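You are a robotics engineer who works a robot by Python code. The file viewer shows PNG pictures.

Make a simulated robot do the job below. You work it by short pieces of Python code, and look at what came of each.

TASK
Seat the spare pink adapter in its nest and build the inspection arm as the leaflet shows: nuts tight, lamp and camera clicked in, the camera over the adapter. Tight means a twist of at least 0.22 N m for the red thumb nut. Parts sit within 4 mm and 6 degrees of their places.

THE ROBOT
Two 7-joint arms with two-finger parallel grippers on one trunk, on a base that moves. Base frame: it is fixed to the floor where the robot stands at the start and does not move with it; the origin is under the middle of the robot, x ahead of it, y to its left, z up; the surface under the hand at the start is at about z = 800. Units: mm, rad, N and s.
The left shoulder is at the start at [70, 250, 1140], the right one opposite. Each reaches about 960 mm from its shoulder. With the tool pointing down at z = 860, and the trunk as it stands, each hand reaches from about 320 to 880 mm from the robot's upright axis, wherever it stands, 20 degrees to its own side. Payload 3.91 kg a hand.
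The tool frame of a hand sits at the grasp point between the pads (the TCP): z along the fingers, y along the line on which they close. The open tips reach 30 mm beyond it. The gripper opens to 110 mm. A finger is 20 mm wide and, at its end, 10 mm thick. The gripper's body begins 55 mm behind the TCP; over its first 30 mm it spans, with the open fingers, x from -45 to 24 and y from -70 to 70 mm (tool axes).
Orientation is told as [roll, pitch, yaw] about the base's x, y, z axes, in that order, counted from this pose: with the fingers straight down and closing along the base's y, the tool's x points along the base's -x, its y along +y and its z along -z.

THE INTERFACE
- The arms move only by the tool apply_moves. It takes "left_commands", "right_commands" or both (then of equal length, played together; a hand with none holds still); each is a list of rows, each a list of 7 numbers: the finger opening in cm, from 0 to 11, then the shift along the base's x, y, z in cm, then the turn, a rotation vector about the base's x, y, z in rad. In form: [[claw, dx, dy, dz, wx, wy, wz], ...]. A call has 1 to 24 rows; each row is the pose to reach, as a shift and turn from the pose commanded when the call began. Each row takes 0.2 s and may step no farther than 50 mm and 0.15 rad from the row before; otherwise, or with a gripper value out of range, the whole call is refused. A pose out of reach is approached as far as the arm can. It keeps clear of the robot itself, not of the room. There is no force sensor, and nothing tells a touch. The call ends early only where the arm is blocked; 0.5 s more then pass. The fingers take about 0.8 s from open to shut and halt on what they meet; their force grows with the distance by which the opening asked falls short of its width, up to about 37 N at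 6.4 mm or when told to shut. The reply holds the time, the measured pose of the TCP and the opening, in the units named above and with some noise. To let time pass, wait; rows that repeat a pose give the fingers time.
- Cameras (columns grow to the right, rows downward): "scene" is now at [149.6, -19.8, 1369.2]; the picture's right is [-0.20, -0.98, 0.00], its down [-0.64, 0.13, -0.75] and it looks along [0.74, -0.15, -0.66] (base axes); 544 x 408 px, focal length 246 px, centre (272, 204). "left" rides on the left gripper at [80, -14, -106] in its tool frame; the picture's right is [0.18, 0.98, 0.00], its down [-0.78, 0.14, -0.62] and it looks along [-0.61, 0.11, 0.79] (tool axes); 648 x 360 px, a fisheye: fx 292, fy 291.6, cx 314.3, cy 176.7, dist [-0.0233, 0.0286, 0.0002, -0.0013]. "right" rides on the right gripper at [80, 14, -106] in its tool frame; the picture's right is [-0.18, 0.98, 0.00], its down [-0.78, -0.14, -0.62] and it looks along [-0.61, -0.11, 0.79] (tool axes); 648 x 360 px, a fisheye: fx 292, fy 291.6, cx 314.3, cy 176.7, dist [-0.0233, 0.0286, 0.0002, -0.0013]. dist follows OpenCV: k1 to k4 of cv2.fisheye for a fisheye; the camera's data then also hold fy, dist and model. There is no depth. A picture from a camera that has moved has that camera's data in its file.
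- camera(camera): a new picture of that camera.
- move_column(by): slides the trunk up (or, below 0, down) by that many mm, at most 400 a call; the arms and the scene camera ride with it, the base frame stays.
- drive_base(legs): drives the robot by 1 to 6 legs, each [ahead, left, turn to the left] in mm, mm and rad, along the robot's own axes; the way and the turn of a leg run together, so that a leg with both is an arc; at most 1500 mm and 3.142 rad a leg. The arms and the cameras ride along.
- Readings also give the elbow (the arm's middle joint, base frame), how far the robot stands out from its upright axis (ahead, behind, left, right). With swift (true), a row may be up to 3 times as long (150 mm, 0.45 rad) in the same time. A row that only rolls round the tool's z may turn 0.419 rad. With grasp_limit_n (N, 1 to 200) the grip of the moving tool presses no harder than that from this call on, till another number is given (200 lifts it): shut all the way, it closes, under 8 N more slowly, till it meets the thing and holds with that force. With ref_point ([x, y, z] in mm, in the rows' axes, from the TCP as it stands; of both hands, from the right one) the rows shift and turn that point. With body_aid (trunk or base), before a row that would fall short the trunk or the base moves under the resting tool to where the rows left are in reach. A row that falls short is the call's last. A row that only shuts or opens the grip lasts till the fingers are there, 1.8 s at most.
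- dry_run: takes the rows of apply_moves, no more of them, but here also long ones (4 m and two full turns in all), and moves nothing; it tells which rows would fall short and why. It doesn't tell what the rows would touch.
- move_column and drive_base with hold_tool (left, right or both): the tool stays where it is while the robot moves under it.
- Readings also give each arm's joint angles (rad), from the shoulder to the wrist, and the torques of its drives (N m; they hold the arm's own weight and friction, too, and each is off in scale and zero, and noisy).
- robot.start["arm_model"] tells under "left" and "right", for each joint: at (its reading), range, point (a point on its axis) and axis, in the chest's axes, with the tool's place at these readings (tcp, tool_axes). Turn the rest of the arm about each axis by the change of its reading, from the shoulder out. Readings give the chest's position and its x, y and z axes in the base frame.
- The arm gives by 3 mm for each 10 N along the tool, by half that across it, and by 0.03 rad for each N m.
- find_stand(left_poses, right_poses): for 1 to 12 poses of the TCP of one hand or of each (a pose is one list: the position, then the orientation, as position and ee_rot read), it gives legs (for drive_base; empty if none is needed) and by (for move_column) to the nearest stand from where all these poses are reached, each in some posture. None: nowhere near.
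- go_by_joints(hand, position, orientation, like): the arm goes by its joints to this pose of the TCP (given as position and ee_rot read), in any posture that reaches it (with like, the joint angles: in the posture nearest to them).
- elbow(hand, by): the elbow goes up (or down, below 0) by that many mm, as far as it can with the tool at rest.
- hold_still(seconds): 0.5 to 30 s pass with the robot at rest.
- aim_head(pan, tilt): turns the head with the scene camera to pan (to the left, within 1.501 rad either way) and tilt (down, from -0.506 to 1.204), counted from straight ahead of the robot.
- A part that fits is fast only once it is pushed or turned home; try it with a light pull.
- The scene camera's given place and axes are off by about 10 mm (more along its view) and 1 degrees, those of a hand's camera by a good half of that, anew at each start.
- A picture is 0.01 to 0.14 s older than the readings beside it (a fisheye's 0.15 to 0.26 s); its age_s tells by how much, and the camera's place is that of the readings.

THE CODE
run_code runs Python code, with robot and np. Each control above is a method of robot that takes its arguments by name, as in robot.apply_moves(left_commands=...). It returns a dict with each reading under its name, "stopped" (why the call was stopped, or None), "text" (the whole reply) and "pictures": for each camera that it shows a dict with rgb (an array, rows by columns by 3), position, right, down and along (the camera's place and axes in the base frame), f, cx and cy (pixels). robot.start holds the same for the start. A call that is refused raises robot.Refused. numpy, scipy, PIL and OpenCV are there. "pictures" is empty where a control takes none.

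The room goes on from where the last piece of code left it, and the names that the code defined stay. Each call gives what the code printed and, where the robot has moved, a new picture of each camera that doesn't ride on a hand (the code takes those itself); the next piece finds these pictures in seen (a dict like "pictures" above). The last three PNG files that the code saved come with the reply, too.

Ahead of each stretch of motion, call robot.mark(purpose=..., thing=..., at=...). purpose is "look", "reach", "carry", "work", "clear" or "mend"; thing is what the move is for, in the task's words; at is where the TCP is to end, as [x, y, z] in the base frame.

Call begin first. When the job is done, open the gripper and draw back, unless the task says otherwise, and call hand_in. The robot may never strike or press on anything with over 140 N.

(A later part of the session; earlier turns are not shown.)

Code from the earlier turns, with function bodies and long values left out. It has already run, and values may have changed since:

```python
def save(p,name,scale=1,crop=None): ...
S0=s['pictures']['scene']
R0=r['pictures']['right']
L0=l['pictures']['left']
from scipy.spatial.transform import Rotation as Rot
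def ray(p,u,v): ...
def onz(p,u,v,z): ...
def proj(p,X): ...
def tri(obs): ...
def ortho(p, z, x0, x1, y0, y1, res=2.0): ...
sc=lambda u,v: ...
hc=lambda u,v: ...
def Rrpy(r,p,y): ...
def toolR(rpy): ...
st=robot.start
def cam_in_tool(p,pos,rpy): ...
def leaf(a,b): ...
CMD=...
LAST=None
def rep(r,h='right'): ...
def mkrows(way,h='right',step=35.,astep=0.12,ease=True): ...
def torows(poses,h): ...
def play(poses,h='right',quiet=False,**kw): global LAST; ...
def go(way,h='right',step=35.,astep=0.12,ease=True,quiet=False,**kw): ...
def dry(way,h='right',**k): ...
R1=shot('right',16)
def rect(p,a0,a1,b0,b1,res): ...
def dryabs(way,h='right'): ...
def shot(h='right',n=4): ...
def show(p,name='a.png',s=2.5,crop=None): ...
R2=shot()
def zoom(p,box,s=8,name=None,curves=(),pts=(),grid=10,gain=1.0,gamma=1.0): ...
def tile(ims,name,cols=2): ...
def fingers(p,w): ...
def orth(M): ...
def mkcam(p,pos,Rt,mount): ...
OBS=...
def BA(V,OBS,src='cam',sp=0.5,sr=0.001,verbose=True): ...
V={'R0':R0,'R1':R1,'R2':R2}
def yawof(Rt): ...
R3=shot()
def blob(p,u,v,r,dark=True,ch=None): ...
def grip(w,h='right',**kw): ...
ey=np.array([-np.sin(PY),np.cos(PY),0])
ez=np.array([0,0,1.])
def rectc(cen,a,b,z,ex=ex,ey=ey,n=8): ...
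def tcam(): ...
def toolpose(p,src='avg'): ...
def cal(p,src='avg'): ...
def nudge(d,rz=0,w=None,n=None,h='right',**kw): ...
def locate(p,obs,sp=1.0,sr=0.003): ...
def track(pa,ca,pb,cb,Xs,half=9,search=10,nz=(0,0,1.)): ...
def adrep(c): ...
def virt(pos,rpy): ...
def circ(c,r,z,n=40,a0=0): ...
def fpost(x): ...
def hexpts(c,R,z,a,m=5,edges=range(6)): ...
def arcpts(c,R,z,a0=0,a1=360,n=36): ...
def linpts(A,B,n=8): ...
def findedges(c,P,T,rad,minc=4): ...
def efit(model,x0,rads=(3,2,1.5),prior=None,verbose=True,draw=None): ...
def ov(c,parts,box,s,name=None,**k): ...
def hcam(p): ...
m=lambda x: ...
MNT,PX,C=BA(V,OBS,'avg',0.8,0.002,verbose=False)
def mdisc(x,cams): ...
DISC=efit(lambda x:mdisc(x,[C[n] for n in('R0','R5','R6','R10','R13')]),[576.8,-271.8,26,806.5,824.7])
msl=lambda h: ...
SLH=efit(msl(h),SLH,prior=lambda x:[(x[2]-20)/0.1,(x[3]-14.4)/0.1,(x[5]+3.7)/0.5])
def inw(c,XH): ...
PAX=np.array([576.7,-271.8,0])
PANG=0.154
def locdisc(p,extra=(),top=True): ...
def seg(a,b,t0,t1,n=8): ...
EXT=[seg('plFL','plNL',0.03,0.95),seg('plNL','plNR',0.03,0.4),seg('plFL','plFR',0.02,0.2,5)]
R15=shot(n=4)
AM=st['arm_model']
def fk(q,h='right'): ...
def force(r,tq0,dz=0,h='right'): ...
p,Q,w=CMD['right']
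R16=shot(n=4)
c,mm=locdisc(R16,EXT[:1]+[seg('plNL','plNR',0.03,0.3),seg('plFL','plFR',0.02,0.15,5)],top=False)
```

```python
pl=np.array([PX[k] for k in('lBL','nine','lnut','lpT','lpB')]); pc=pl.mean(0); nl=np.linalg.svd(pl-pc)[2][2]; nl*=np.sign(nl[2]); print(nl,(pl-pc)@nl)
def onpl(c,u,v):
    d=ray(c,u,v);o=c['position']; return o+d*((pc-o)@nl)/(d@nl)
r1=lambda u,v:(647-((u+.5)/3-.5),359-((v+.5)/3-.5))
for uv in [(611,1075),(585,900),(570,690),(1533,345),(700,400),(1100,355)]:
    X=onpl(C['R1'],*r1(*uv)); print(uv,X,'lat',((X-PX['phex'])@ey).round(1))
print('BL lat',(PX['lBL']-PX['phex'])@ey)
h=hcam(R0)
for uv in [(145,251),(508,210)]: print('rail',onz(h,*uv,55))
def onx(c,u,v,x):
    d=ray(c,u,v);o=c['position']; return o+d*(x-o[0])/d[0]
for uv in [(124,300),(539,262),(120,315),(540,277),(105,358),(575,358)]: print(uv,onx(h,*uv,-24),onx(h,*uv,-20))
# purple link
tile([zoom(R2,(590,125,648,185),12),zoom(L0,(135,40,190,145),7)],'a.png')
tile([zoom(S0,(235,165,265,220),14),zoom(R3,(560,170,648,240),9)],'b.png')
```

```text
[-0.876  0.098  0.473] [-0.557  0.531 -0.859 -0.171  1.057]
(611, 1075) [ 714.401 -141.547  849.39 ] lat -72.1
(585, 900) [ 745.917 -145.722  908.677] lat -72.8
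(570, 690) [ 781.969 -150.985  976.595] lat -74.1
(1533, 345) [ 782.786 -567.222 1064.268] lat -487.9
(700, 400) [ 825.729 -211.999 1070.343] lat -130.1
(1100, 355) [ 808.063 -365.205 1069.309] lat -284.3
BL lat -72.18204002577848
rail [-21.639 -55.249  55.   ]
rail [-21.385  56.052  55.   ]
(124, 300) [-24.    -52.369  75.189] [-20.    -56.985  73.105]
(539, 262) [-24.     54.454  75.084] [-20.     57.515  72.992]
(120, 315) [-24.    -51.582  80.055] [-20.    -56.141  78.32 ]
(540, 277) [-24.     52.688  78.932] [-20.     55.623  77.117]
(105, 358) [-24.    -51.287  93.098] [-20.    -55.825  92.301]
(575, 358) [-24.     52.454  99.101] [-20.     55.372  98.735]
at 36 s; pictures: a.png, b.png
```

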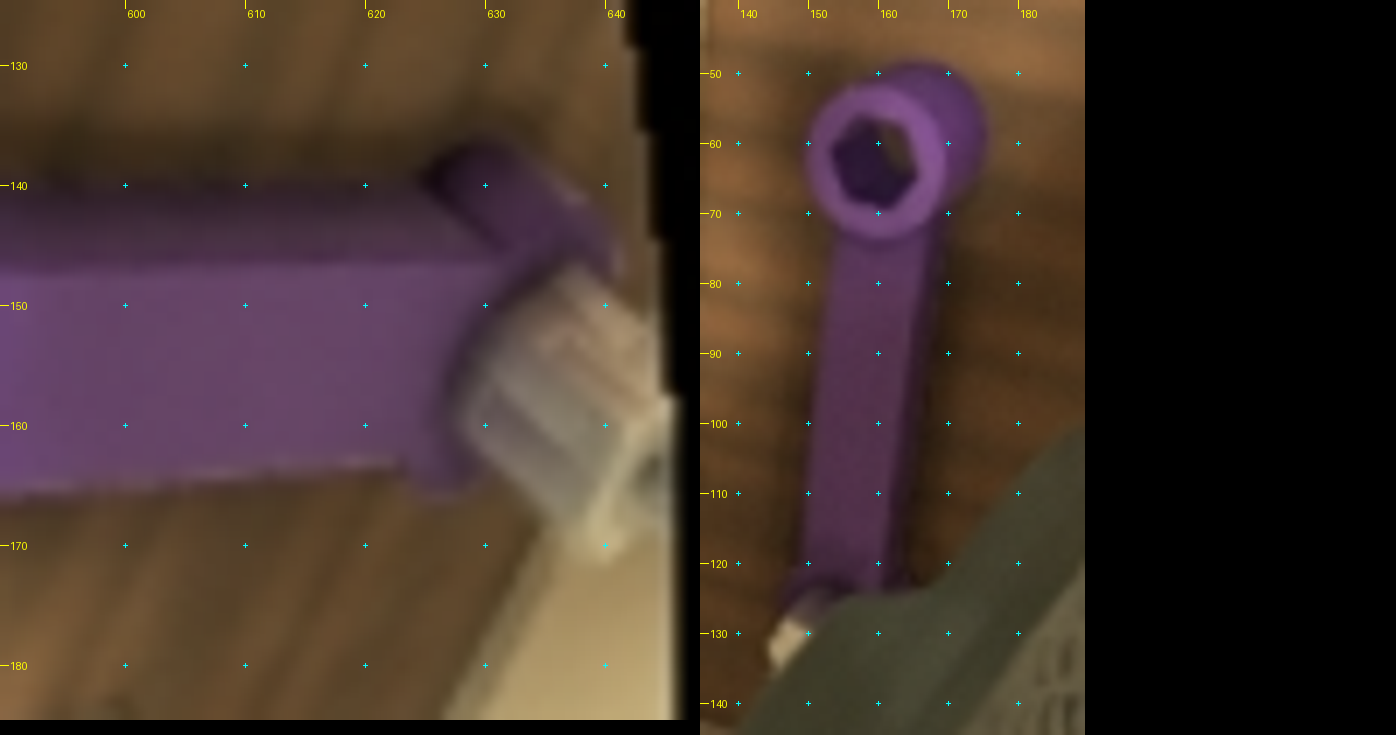

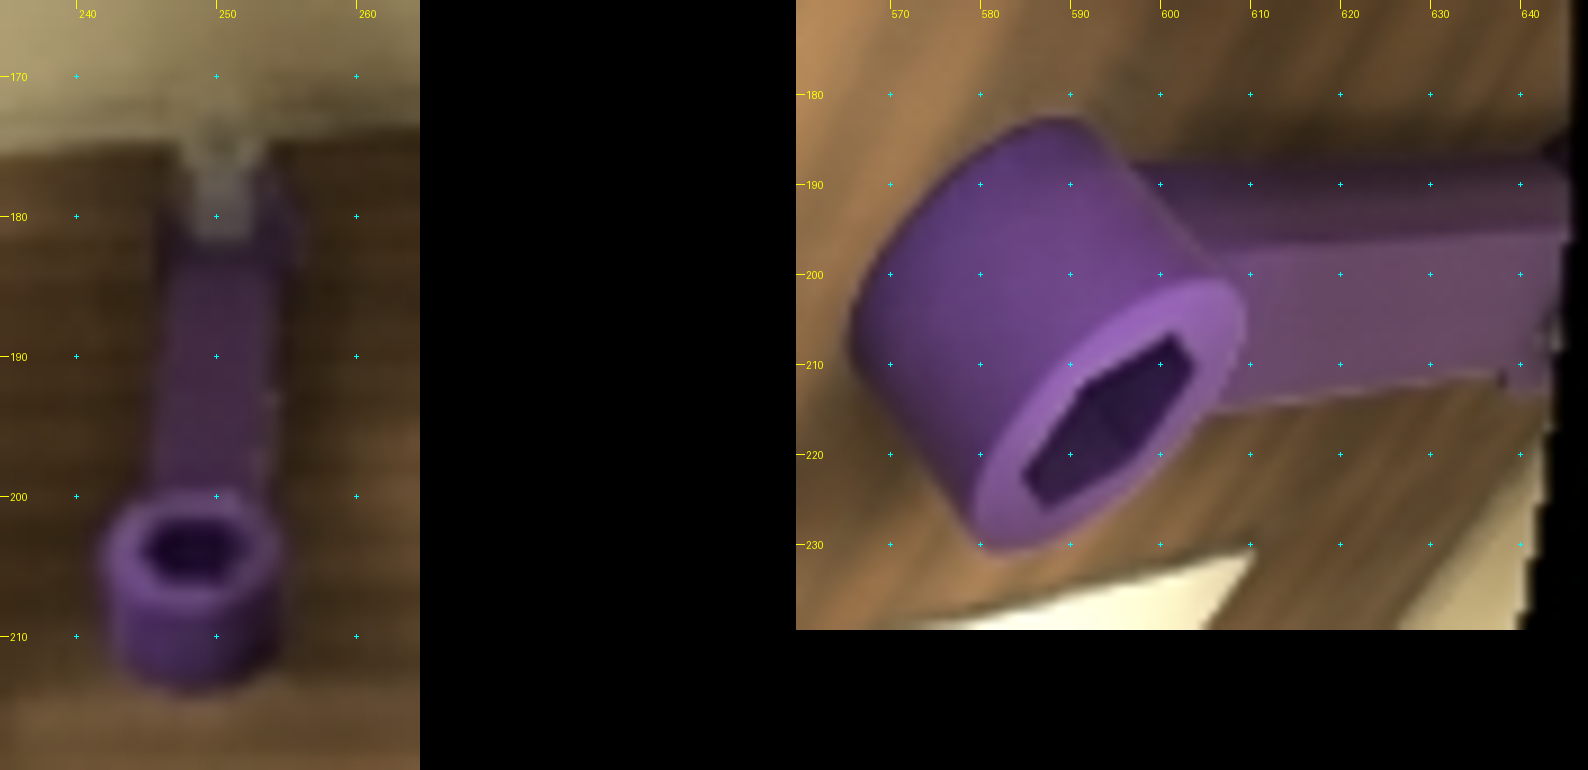

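```python
def dirs(a): return np.array([np.cos(a),np.sin(a),0]),np.array([-np.sin(a),np.cos(a),0])
def mpur(x):
    cx,cy,a,hw,zb,zt,R,Rh,z0=x; d,n=dirs(a); o=np.array([cx,cy,0]); out=[]
    L=lambda s0,s1,lat,z,k=8:linpts(o+s0*d+lat*n+z*ez,o+s1*d+lat*n+z*ez,k)
    for nme in('R2','R3'):
        c=C[nme]; out+=[(c,L(55,115,hw,zb)),(c,L(55,115,-hw,zb)),(c,L(40,110,hw,z0))]
    out+=[(C['R0'],L(55,95,hw,zb)),(C['R0'],L(55,95,-hw,z0)),(C['R1'],L(50,85,hw,zb))]
    for nme in('R2','R3','R0','R1','R11'):
        out+=[(C[nme],hexpts(o,Rh,zt,a+np.pi/6,3))]
    for nme in('R2','R3','R11'): out+=[(C[nme],arcpts(o,R,z0,100,200,8))]
    return out
PUR=efit(mpur,[764,-74.5,-0.11,12,813,827,20,14.3,799],rads=(4,3,2,1.5))
print(np.degrees(PUR[2]))
mm=mpur(PUR); tile([ov(C['R2'],[a[1] for a in mm if a[0] is C['R2']],(540,125,648,185),9),ov(C['R0'],[a[1] for a in mm if a[0] is C['R0']],(395,175,445,230),10)],'a.png')
d,n=dirs(PUR[2]); 
for s in (35,45):
    g=np.array([*PUR[:2],832])+s*d
    dryabs([([577,-274,975],[0,0,-1.36],50),([700,-70,980],[0,0,-0.3],50),([g[0],g[1],900],[0,0,PUR[2]],45),(g,[0,0,PUR[2]],45)])
print('nut2',tri([(C['R1'],493.0,65.2)]+[(C['R1'],493.0,65.21)]) if False else onz(C['R1'],493.0,65.2,812.5))
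```

```text
fit [764.117 -74.564  -0.121  12.412 811.835 827.188  20.304  13.803 798.191] sd [0.171 0.101 0.003 0.276 0.259 0.133 0.391 0.082 0.312] n 156 medres px 0.24
-6.9251009861924055
every row is in reach
every row is in reach
nut2 [918.712  12.555 812.5  ]
at 36 s; pictures: scene, a.png
```

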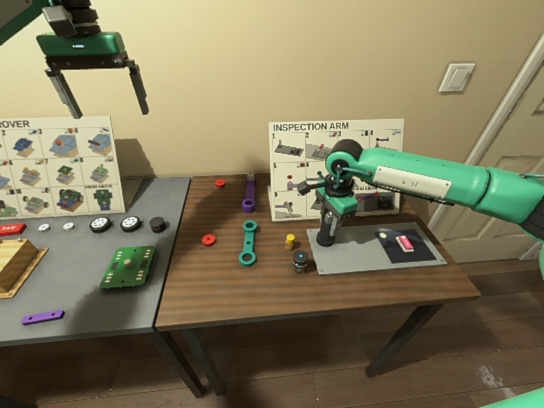

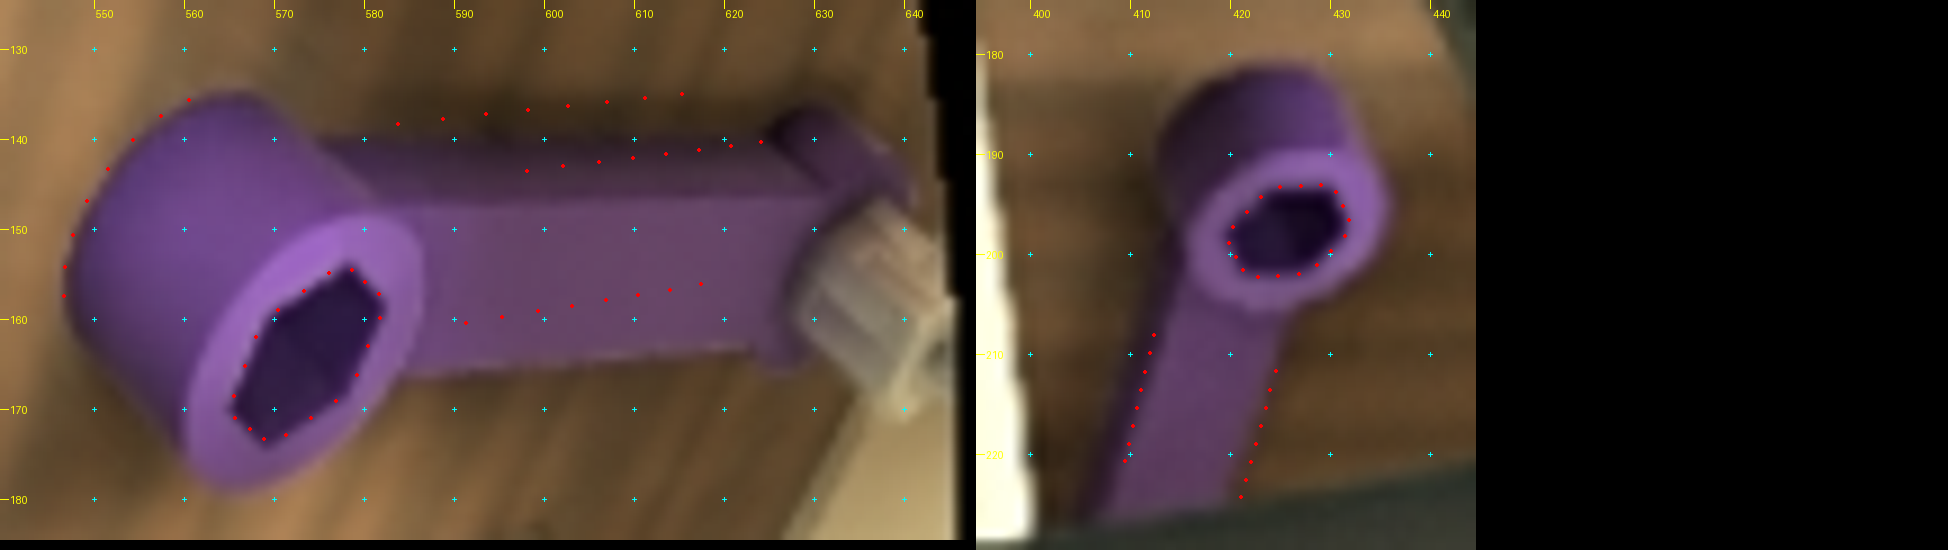

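```python
for z in (813,816): print(z,[onz(C['R2'],*uv,z).round(1) for uv in [(586,147.2),(628,146.3),(586,166.5),(622,163)]])
PUR=efit(mpur,[764,-74.5,-0.19,13,814,827,20,14.3,799],rads=(3,2,1.5))
print(np.degrees(PUR[2]))
mm=mpur(PUR); tile([ov(C['R2'],[a[1] for a in mm if a[0] is C['R2']],(540,125,648,185),9),ov(C['R0'],[a[1] for a in mm if a[0] is C['R0']],(395,175,445,230),10)],'a.png')
```

```text
813 [array([795.8, -68.2, 813. ]), array([893.8, -87.6, 813. ]), array([808.3, -99.9, 813. ]), array([ 894.6, -115.8,  813. ])]
816 [array([791.9, -65.3, 816. ]), array([888.4, -84.5, 816. ]), array([804.2, -96.6, 816. ]), array([ 889.3, -112.2,  816. ])]
fit [764.034 -74.592  -0.193  13.951 815.341 827.225  20.786  13.827 798.736] sd [0.169 0.097 0.002 0.103 0.179 0.134 0.264 0.078 0.216] n 180 medres px 0.15
-11.046934370528865
at 36 s; pictures: a.png
```

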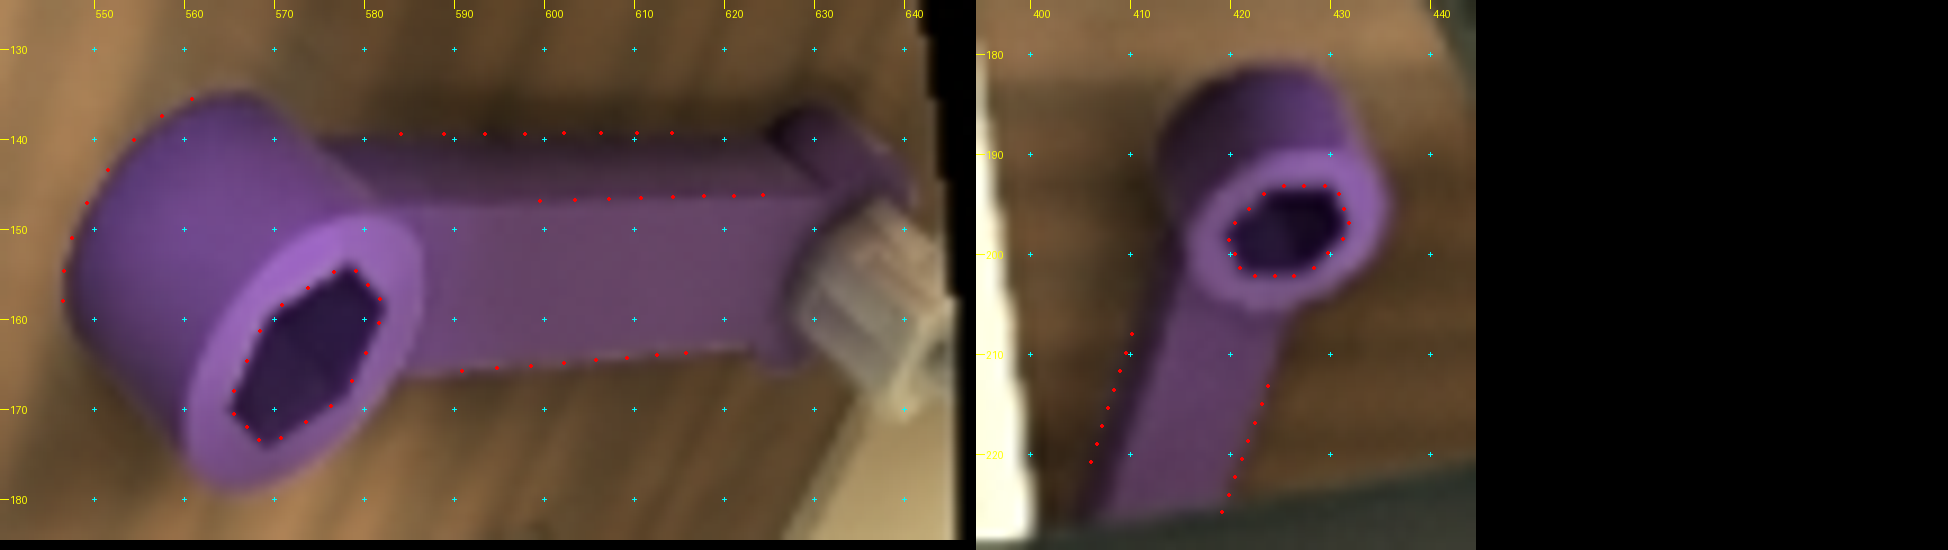

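```python
robot.mark(purpose='clear',thing='black sleeve',at=[578,-273,970])
p,Q,w=CMD['right']
play([(p+[0,-0.7,0.5],Q,48.),(p+[0,-0.7,2],Q,54.),(p+[0,-0.7,15],Q,54.),(p+[0,-0.7,45],Q,54.),(p+[1,2,78],Q,54.)],quiet=True)
robot.mark(purpose='reach',thing='purple link',at=[802,-76,832])
go([([600,-220,975],[0,0,-1.1],54),([670,-100,960],[0,0,-0.55],52),([745,-58,925],[0,0,-0.22],52),([799,-68,890],[0,0,-0.17],52)],step=38)
print(LAST['right_elbow'],LAST['chest position'])
R17=shot(n=8); show(R17,'a.png',3); S2=shot('scene',8); save(S2,'b.png',6,(190,90,350,240))
Lx=shot('left',4); save(Lx,'c.png',4,(0,0,300,260))
```

```text
t 41.2 pos [799.0, -65.4, 890.4] rot [-0.003, 0.002, -0.17] w 52.4 stop None
  q [1.482, 0.035, -1.508, 0.586, -1.672, 1.529, -2.417] tq [24.77, -0.1, 6.01, 1.45, -0.05, 0.01, -0.03]
[469.2, -244.2, 1102.6] [5.9, 0.6, 1135.8]
at 41 s; pictures: scene, a.png, b.png, c.png
```

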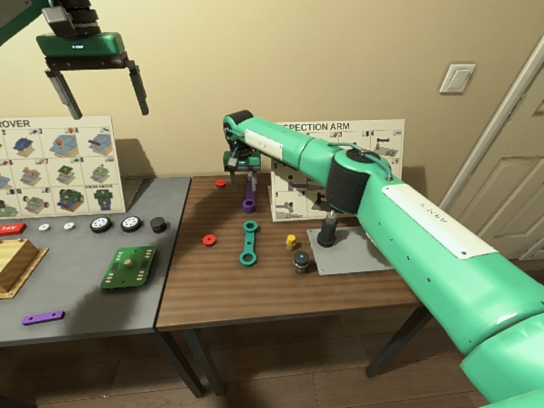

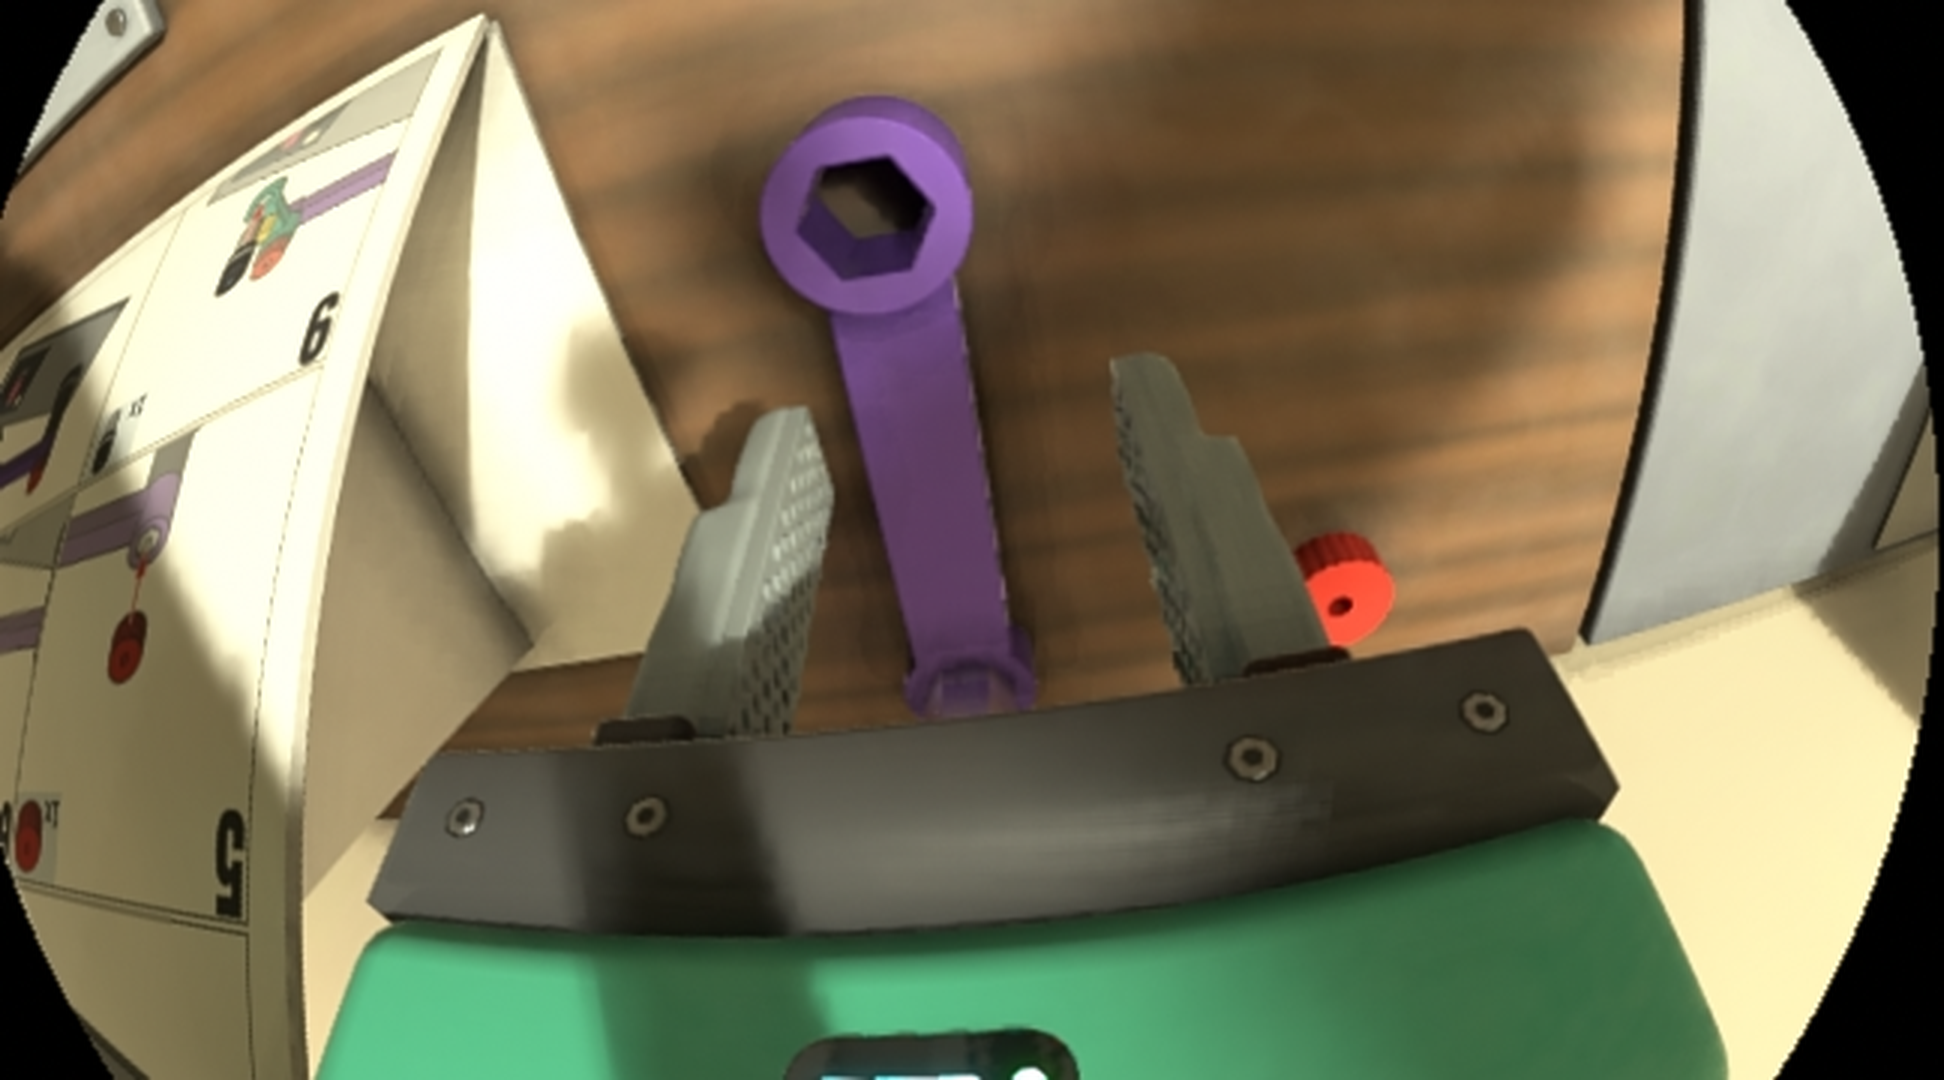

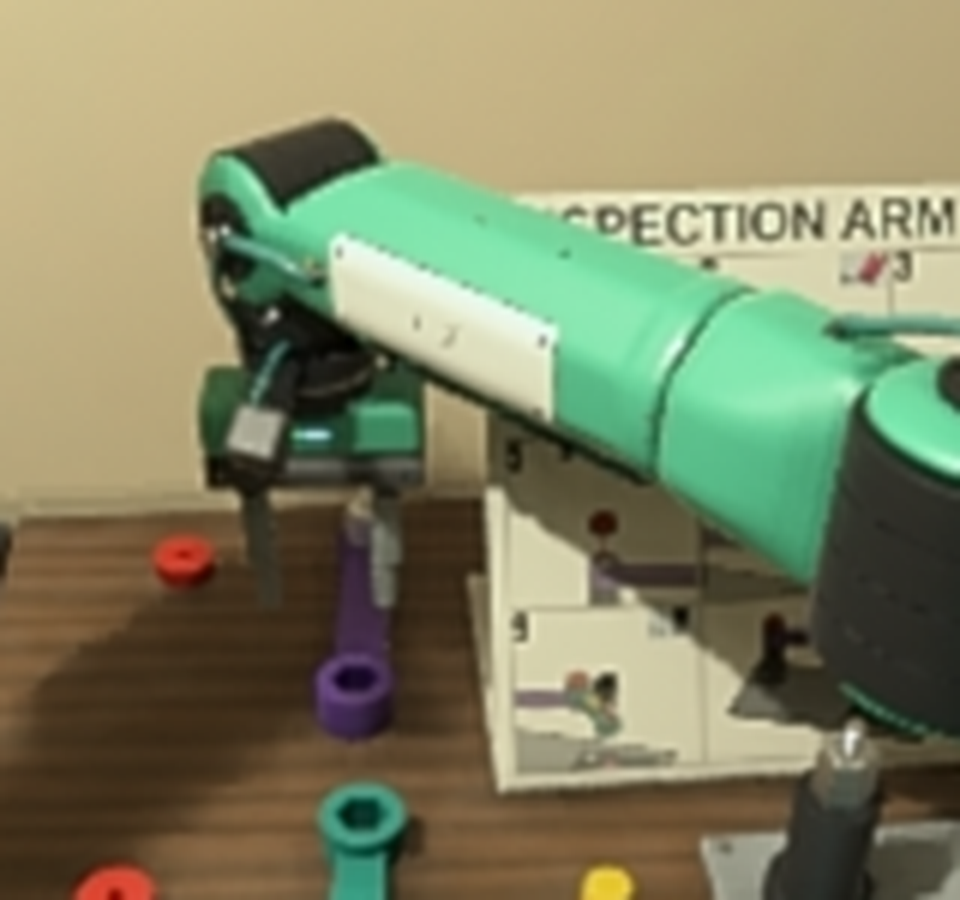

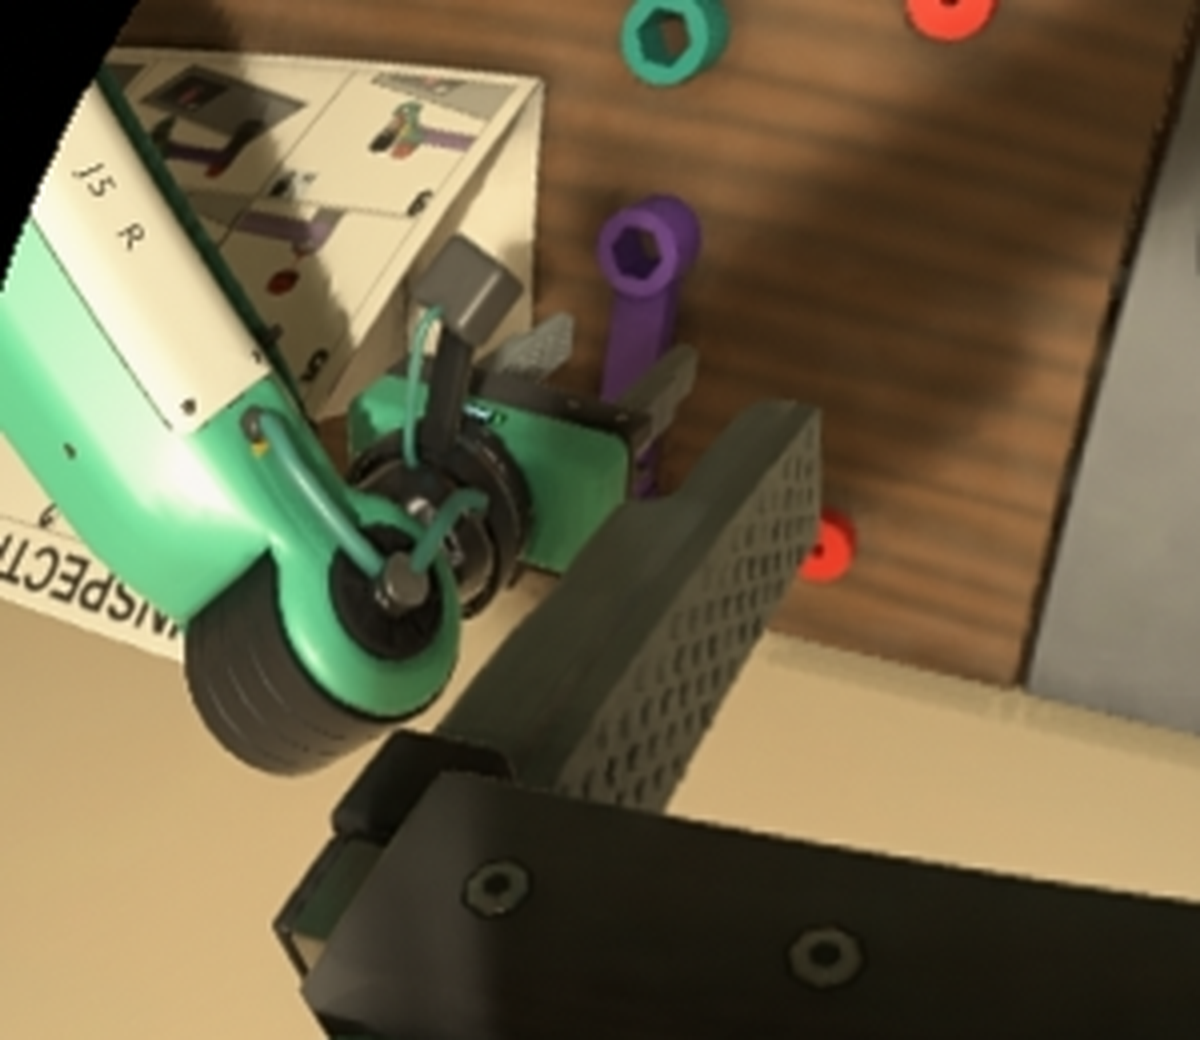

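```python
V['R17']=R17
c=cal(R17)
m17=lambda c:(lambda x:[(c,hexpts(x[:2],x[3],827.2,x[2]+np.pi/6)),(c,arcpts(x[:2],x[4],827.2))]+[(c,linpts(np.array([x[0],x[1],815.3])+50*dirs(x[2])[0]+s*x[5]*dirs(x[2])[1],np.array([x[0],x[1],815.3])+120*dirs(x[2])[0]+s*x[5]*dirs(x[2])[1])) for s in(-1,1)])
p0=onz(c,288.3,72,827.2); x=efit(m17(c),[*p0[:2],-0.193,14.3,21,14])
OBS['phex']['R17']=tuple(proj(c,[x[0],x[1],827.2])[0]); OBS['nut2']={'R1':blob(R1,493,65.2,3),'R17':blob(R17,446.7,201.3,6.5)}
OBS['nine']['R17']=(106.0,109.5)
MNT,PX,C=BA(V,OBS,'avg',0.8,0.002,verbose=False); print(MNT,PX['phex'],PX['nut2'],C['R17']['tp'],toolpose(R17)[0],CMD['right'][0])
c=C['R17']; x=efit(m17(c),[*PX['phex'][:2],*x[2:]]); ov(c,[a[1] for a in m17(c)(x)],(235,20,365,240),5,'a.png')
d,n=dirs(x[2]); g=np.array([x[0],x[1],832.5])+38*d+4*n; dd=g-c['tp']; print(g,dd)
```

```text
fit [764.874 -74.173  -0.188  14.147  20.897  14.478] sd [0.042 0.037 0.001 0.045 0.04  0.08 ] n 82 medres px 0.12
[-0.201 -2.129  1.71   0.008  0.006 -0.   ] [764.386 -74.307 827.194] [920.279  13.209 811.982] [798.637 -65.522 889.654] [799.033 -65.396 889.707] [799. -68. 890.]
fit [764.387 -74.295  -0.188  14.151  20.904  14.494] sd [0.042 0.037 0.001 0.045 0.04  0.08 ] n 82 medres px 0.13
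[802.465 -77.471 832.5  ] [  3.828 -11.949 -57.154]
at 41 s; pictures: a.png
```

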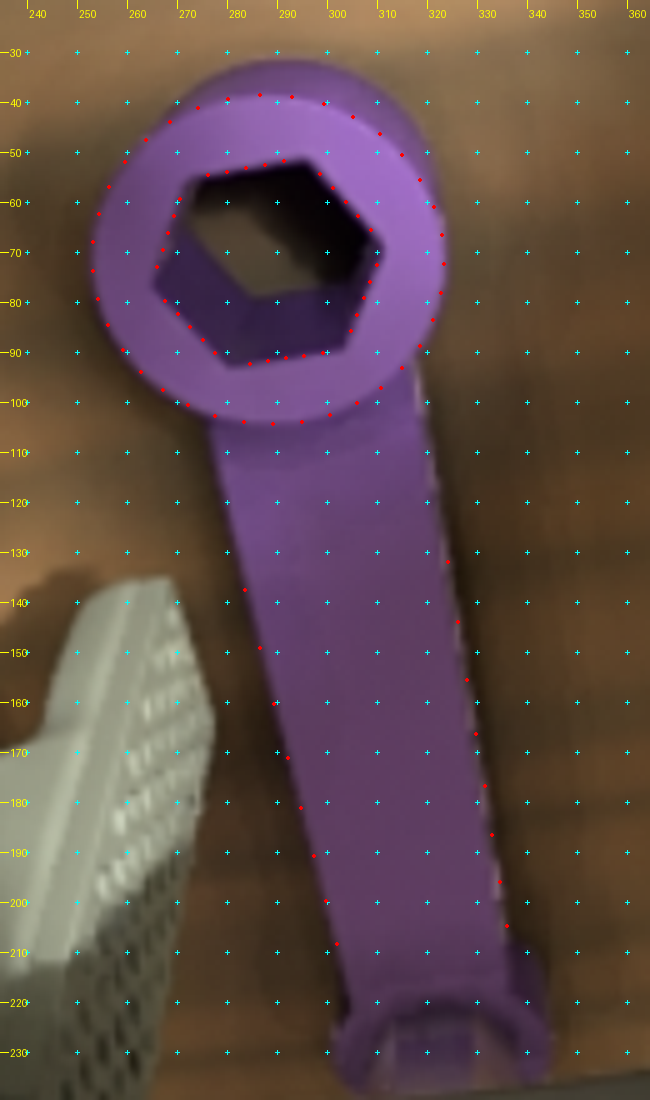

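```python
p,Q,w=CMD['right']
go([(p+[3,-10.5,-30],[0,0,-0.185],52),(p+[3.5,-11.5,-57],[0,0,-0.185],50)],step=18)
grip(0,grasp_limit_n=200)
R18=shot(n=8); show(R18,'a.png',3)
print(LAST['right_elbow'])
```

```text
t 43.5 pos [800.7, -79.6, 833.1] rot [-0.002, 0.001, -0.186] w 49.6 stop None
  q [1.412, 0.031, -1.527, 0.539, -1.689, 1.45, -2.445] tq [24.39, -0.68, 6.08, 1.52, 0.17, 0.17, -0.05]
t 44.1 pos [801.0, -78.6, 834.0] rot [-0.002, 0.001, -0.186] w 27.0 stop None
  q [1.412, 0.026, -1.527, 0.531, -1.689, 1.45, -2.447] tq [24.05, -0.42, 5.85, 2.27, 0.21, 0.11, -0.01]
[468.0, -241.2, 1071.6]
at 44 s; pictures: scene, a.png
```

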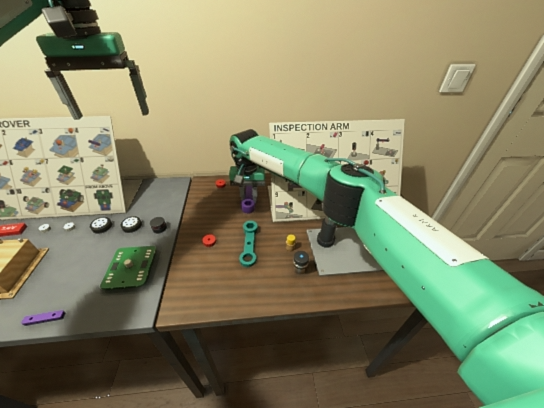

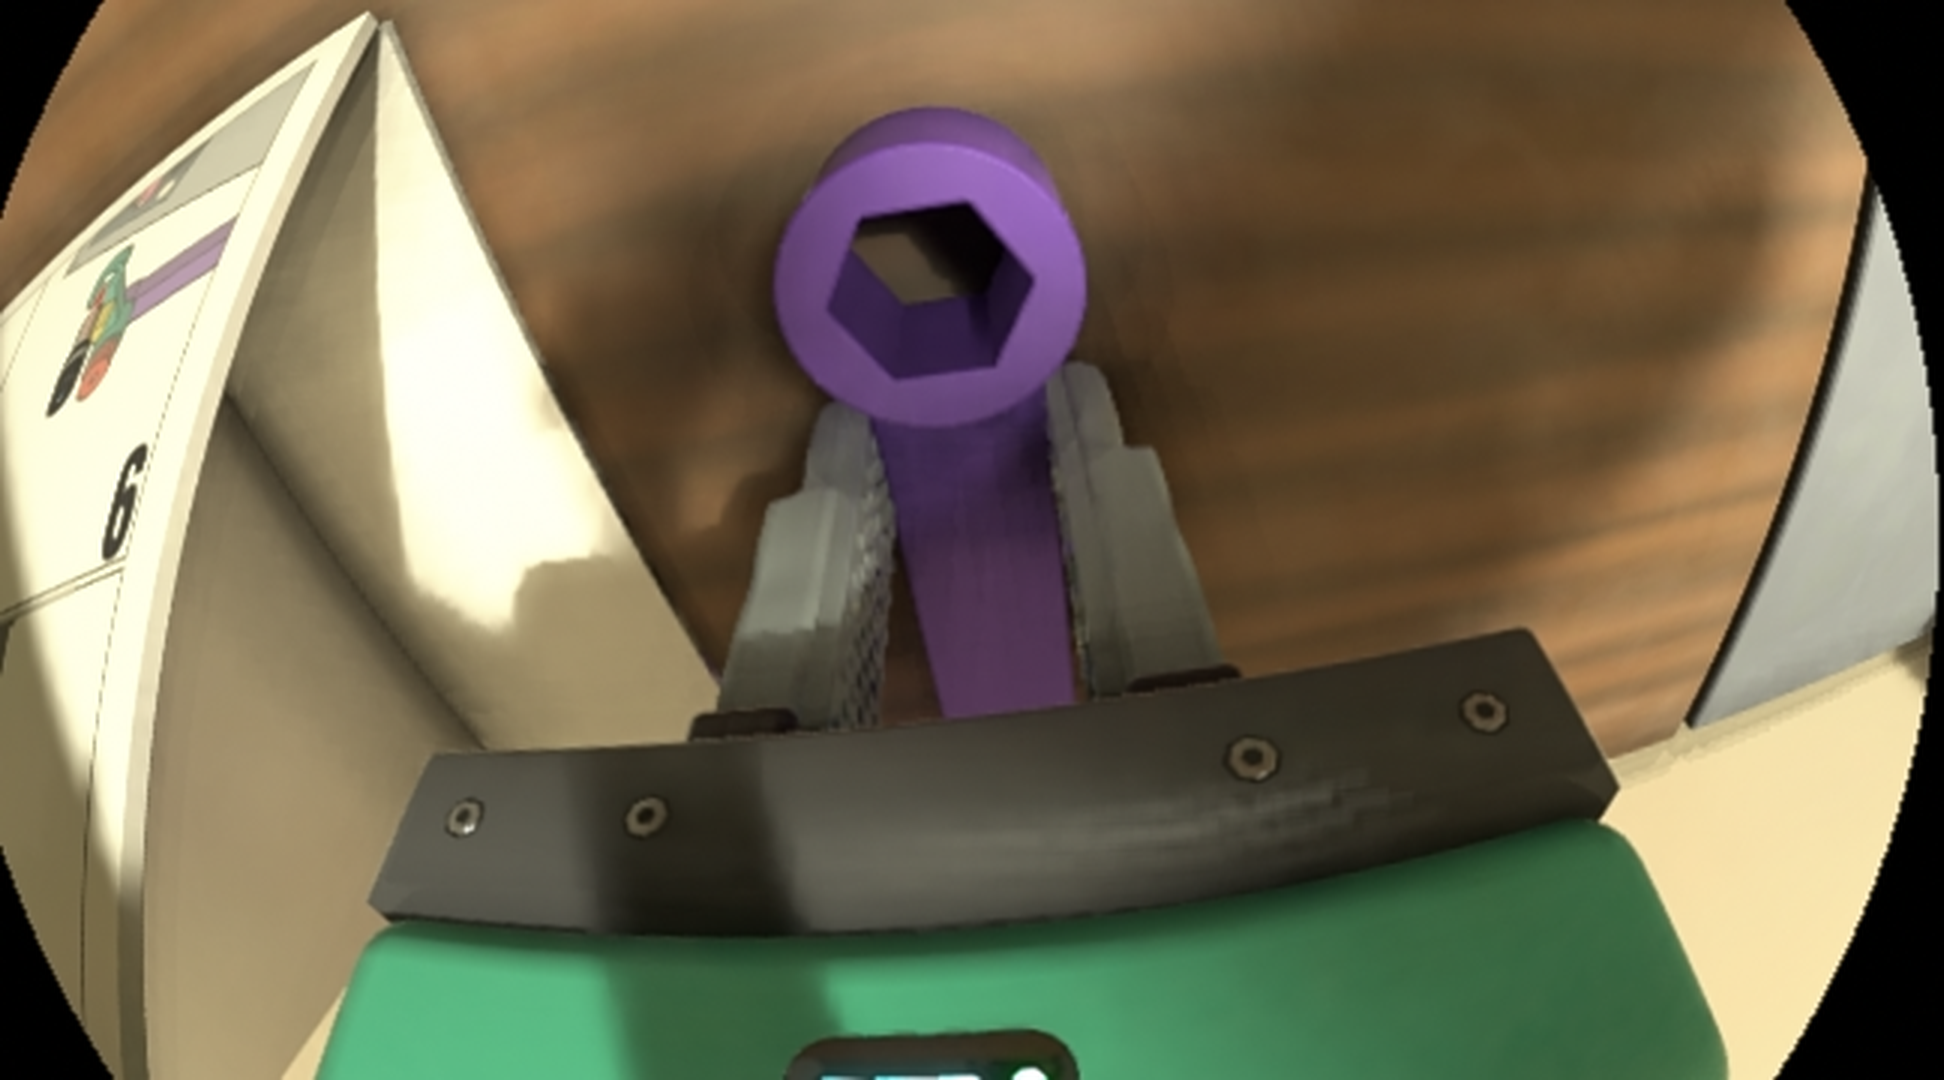

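```python
h=hcam(R18); p0=onz(h,310,96.5,-6)
def mph(h):
    return lambda x:[(h,hexpts(x[:2],14.15,x[3],x[2]+np.pi/6)),(h,arcpts(x[:2],20.9,x[3])),(h,arcpts(x[4:6],20.9,x[3]-28.3,130,230,12))]+[(h,linpts(np.array([x[0],x[1],x[3]-12])+55*dirs(x[2])[0]+s*14.2*dirs(x[2])[1],np.array([x[0],x[1],x[3]-12])+100*dirs(x[2])[0]+s*14.2*dirs(x[2])[1])) for s in(-1,)]
PH=efit(mph(h),[*p0[:2],0,-6,*p0[:2]])
YP=PANG-np.pi/2-PH[2]
tgt=PAX-Rrpy(0,0,YP)@[PH[0],PH[1],0]; tgt[2]=972; print(YP,tgt)
p,Q,w=CMD['right']
way=[(p+[-4,6,30],None,None),([745,-58,905],[0,0,-0.2],None),([610,-95,965],[0,0,-0.42],None),([575,-205,982],[0,0,-1.05],None),(tgt+[0,10,6],[0,0,YP],None),(tgt,[0,0,YP],None)]
for P_,Q_,_ in mkrows(way,step=35):
    e=P_+Q_@[130,0,-35]; print(e.round(),'face',round((e-pc)@nl),'lat',round((e-PX['lBL'])@ey),end=' | ')
```

```text
fit [-36.568   0.934  -0.017  -5.018 -36.533   0.815] sd [0.052 0.03  0.001 0.128 0.057 0.092] n 85 medres px 0.13
-1.3993616488974687 [ 582.018 -307.991  972.   ]
[ 928. -100.  815.] face -199 lat 64 | [910. -93. 840.] face -171 lat 69 | [884. -87. 861.] face -137 lat 73 | [854. -92. 878.] face -104 lat 64 | [ 822. -107.  891.] face -71 lat 46 | [ 790. -121.  905.] face -38 lat 28 | [ 757. -136.  918.] face -4 lat 10 | [ 727. -153.  930.] face 26 lat -10 | [ 713. -187.  934.] face 37 lat -45 | [ 698. -220.  937.] face 48 lat -80 | [ 681. -252.  940.] face 61 lat -114 | [ 663. -283.  943.] face 76 lat -146 | [ 644. -312.  946.] face 91 lat -177 | [ 631. -349.  946.] face 99 lat -215 | [ 619. -385.  945.] face 105 lat -253 | [ 606. -421.  943.] face 112 lat -289 | [ 604. -436.  937.] face 109 lat -305 |
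at 44 s; pictures: none, as the robot has not moved
```

```python
way=[(p+[-4,6,30],None,None),([740,-52,905],[0,0,-0.17],None),([610,-55,955],[0,0,-0.25],None),([568,-130,978],[0,0,-0.65],None),([572,-230,982],[0,0,-1.15],None),(tgt+[0,8,6],[0,0,YP],None),(tgt,[0,0,YP],None)]
mn=1e9
for P_,Q_,_ in mkrows(way,step=35):
    e=P_+Q_@[130,0,-35]; mn=min(mn,np.hypot(max((e-pc)@nl,0),max((e-PX['lBL'])@ey,0)))
print(mn); assert mn>35
robot.mark(purpose='carry',thing='purple link',at=[582,-308,918])
go(way,step=35)
R19=shot(n=8); show(R19,'a.png',3)
```

```text
41.43416433368087
t 48.7 pos [582.8, -305.0, 972.4] rot [0.001, 0.001, -1.397] w 27.0 stop None
  q [1.51, 0.956, -1.419, 1.798, -1.585, 1.676, -0.908] tq [16.55, 0.63, 11.83, 0.82, -0.01, 0.1, -0.01]
at 49 s; pictures: scene, a.png
```

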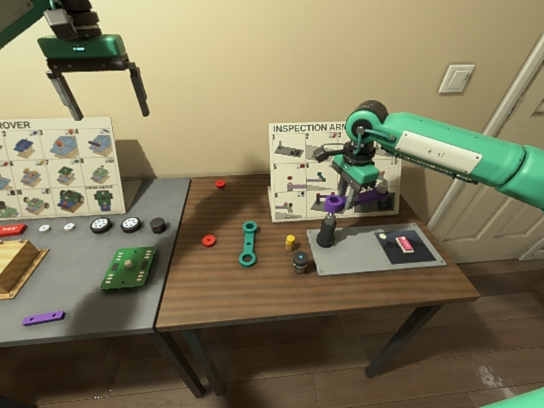

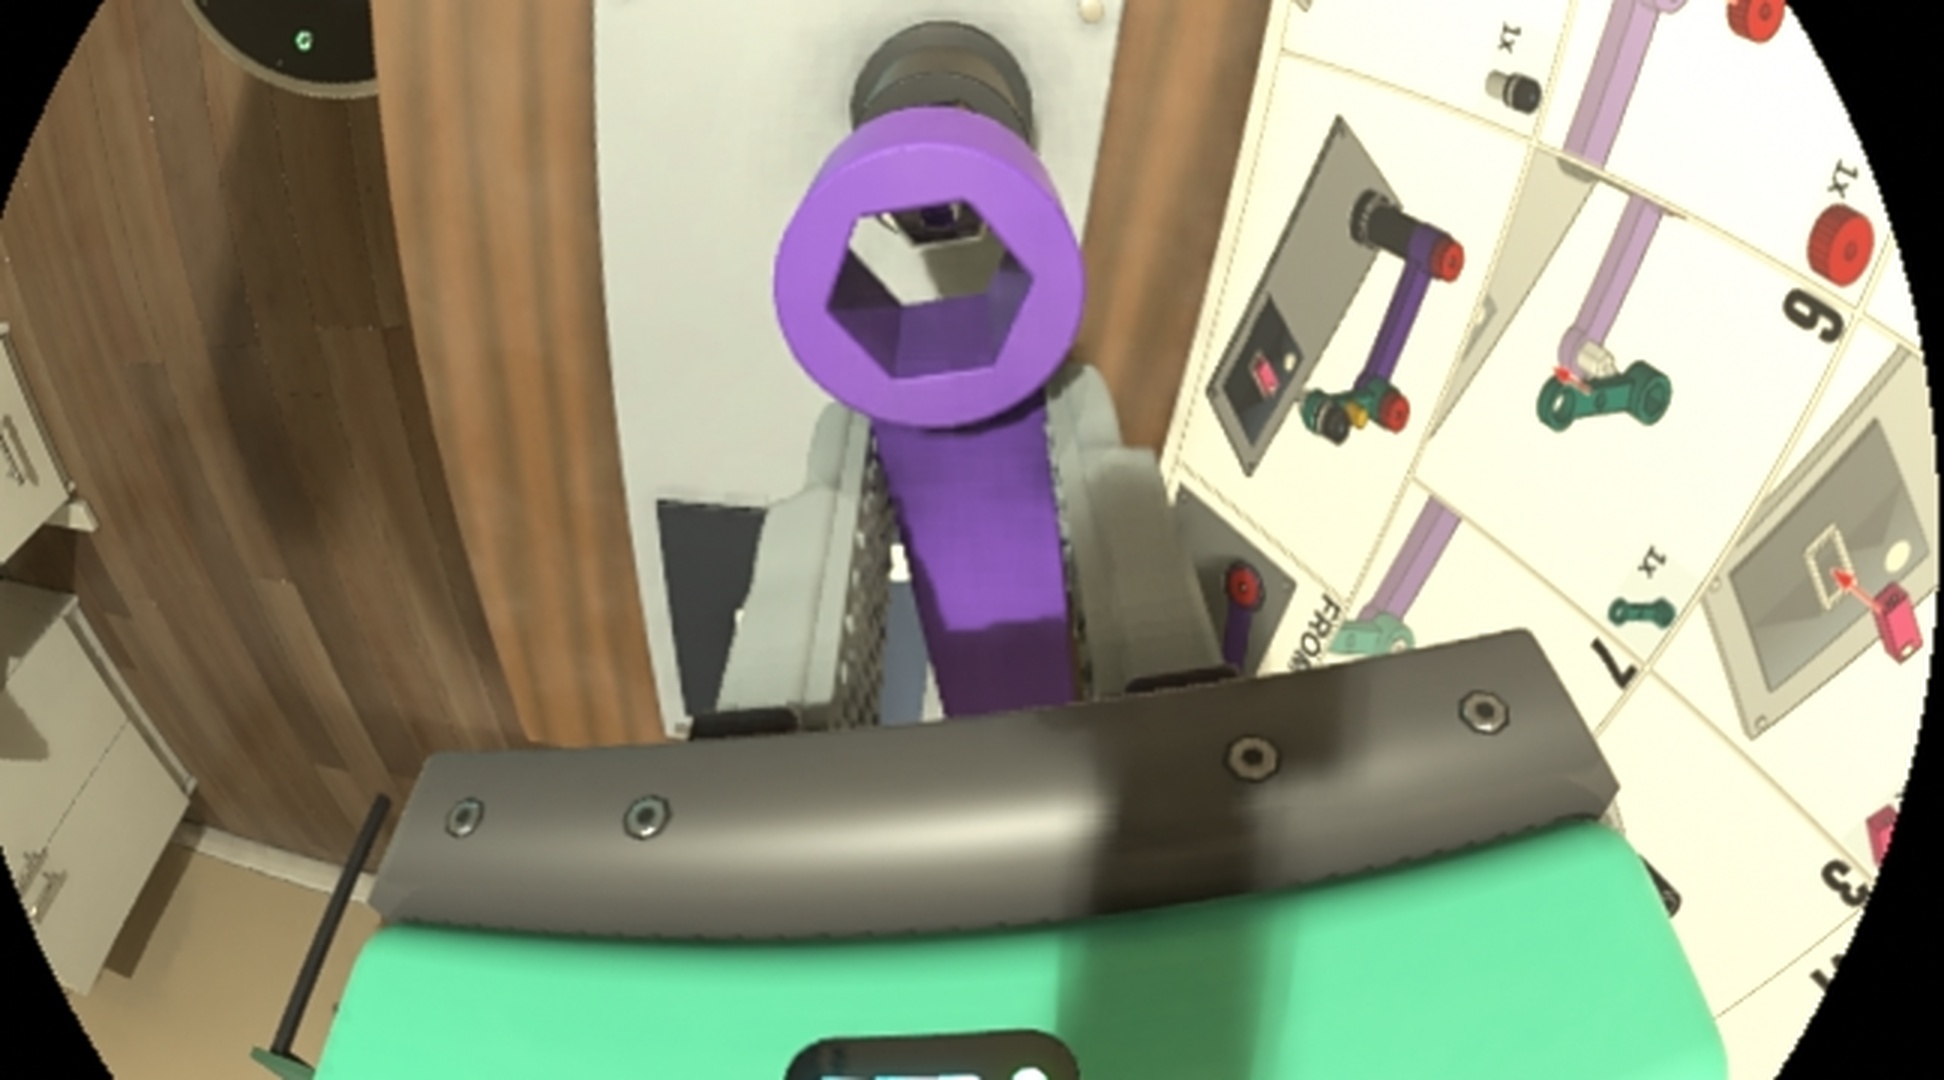

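```python
def locgen(p,model,rads=(4,2,1.5),x0=np.zeros(6),sp=0.9):
    pos,Rt=toolpose(p)
    mk=lambda x:mkcam(p,pos+x[:3],Rot.from_rotvec(x[3:]/1000).as_matrix()@Rt,MNT)
    def m(x):
        c=mk(x); return [(c,e) for e in model(c)]
    x=efit(m,x0,rads=rads,prior=lambda x:[*(x[:3]/sp),*(x[3:]/2.0)])
    return mk(x),[a[1] for a in m(x)]
azof=lambda c,P:np.degrees(np.arctan2(c['position'][1]-P[1],c['position'][0]-P[0]))
mat=lambda:[seg('mNL','mFL',0.03,0.25,4),seg('mNL','mNR',0.05,0.7,6)]
lm1=lambda c:[arcpts(DISC[:2],DISC[2],DISC[3],azof(c,DISC)-75,azof(c,DISC)+75,16),seg('plNL','plNR',0.06,0.7,12),seg('plFL','plFR',0.04,0.18,5),mat()[1]]
c,mm=locgen(R19,lm1)
PH=efit(mph(hcam(R19)),PH)
def prep(c): print('hub bottom',inw(c,[PH[4],PH[5],PH[3]-28.3])-PAX,'top',inw(c,[PH[0],PH[1],PH[3]])-PAX,'rpy',yawof(c['tR']),'ang err',yawof(c['tR'])[2]+PH[2]+np.pi/2-PANG)
prep(c)
zoom(R19,(255,0,380,145),9,'a.png',pts=np.concatenate([proj(c,P) for P,T in mm]),curves=[proj(c,circ(PAX,12.26,912.9,6,PANG)),proj(c,circ(PAX,3.3,927)),proj(c,circ(PAX,20,885))])
```

```text
fit [-0.601 -2.075  0.338 -0.11   1.036  3.44 ] sd [0.394 0.346 0.381 1.979 2.133 1.313] n 45 medres px 0.13
fit [-36.684   0.813  -0.016  -4.908 -36.611   0.826] sd [0.062 0.034 0.001 0.137 0.062 0.095] n 84 medres px 0.13
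hub bottom [ -0.136   0.368 939.563] top [ -0.165   0.403 967.863] rpy [ 0.     0.001 -1.394] ang err 0.0074937135022773715
at 49 s; pictures: a.png
```

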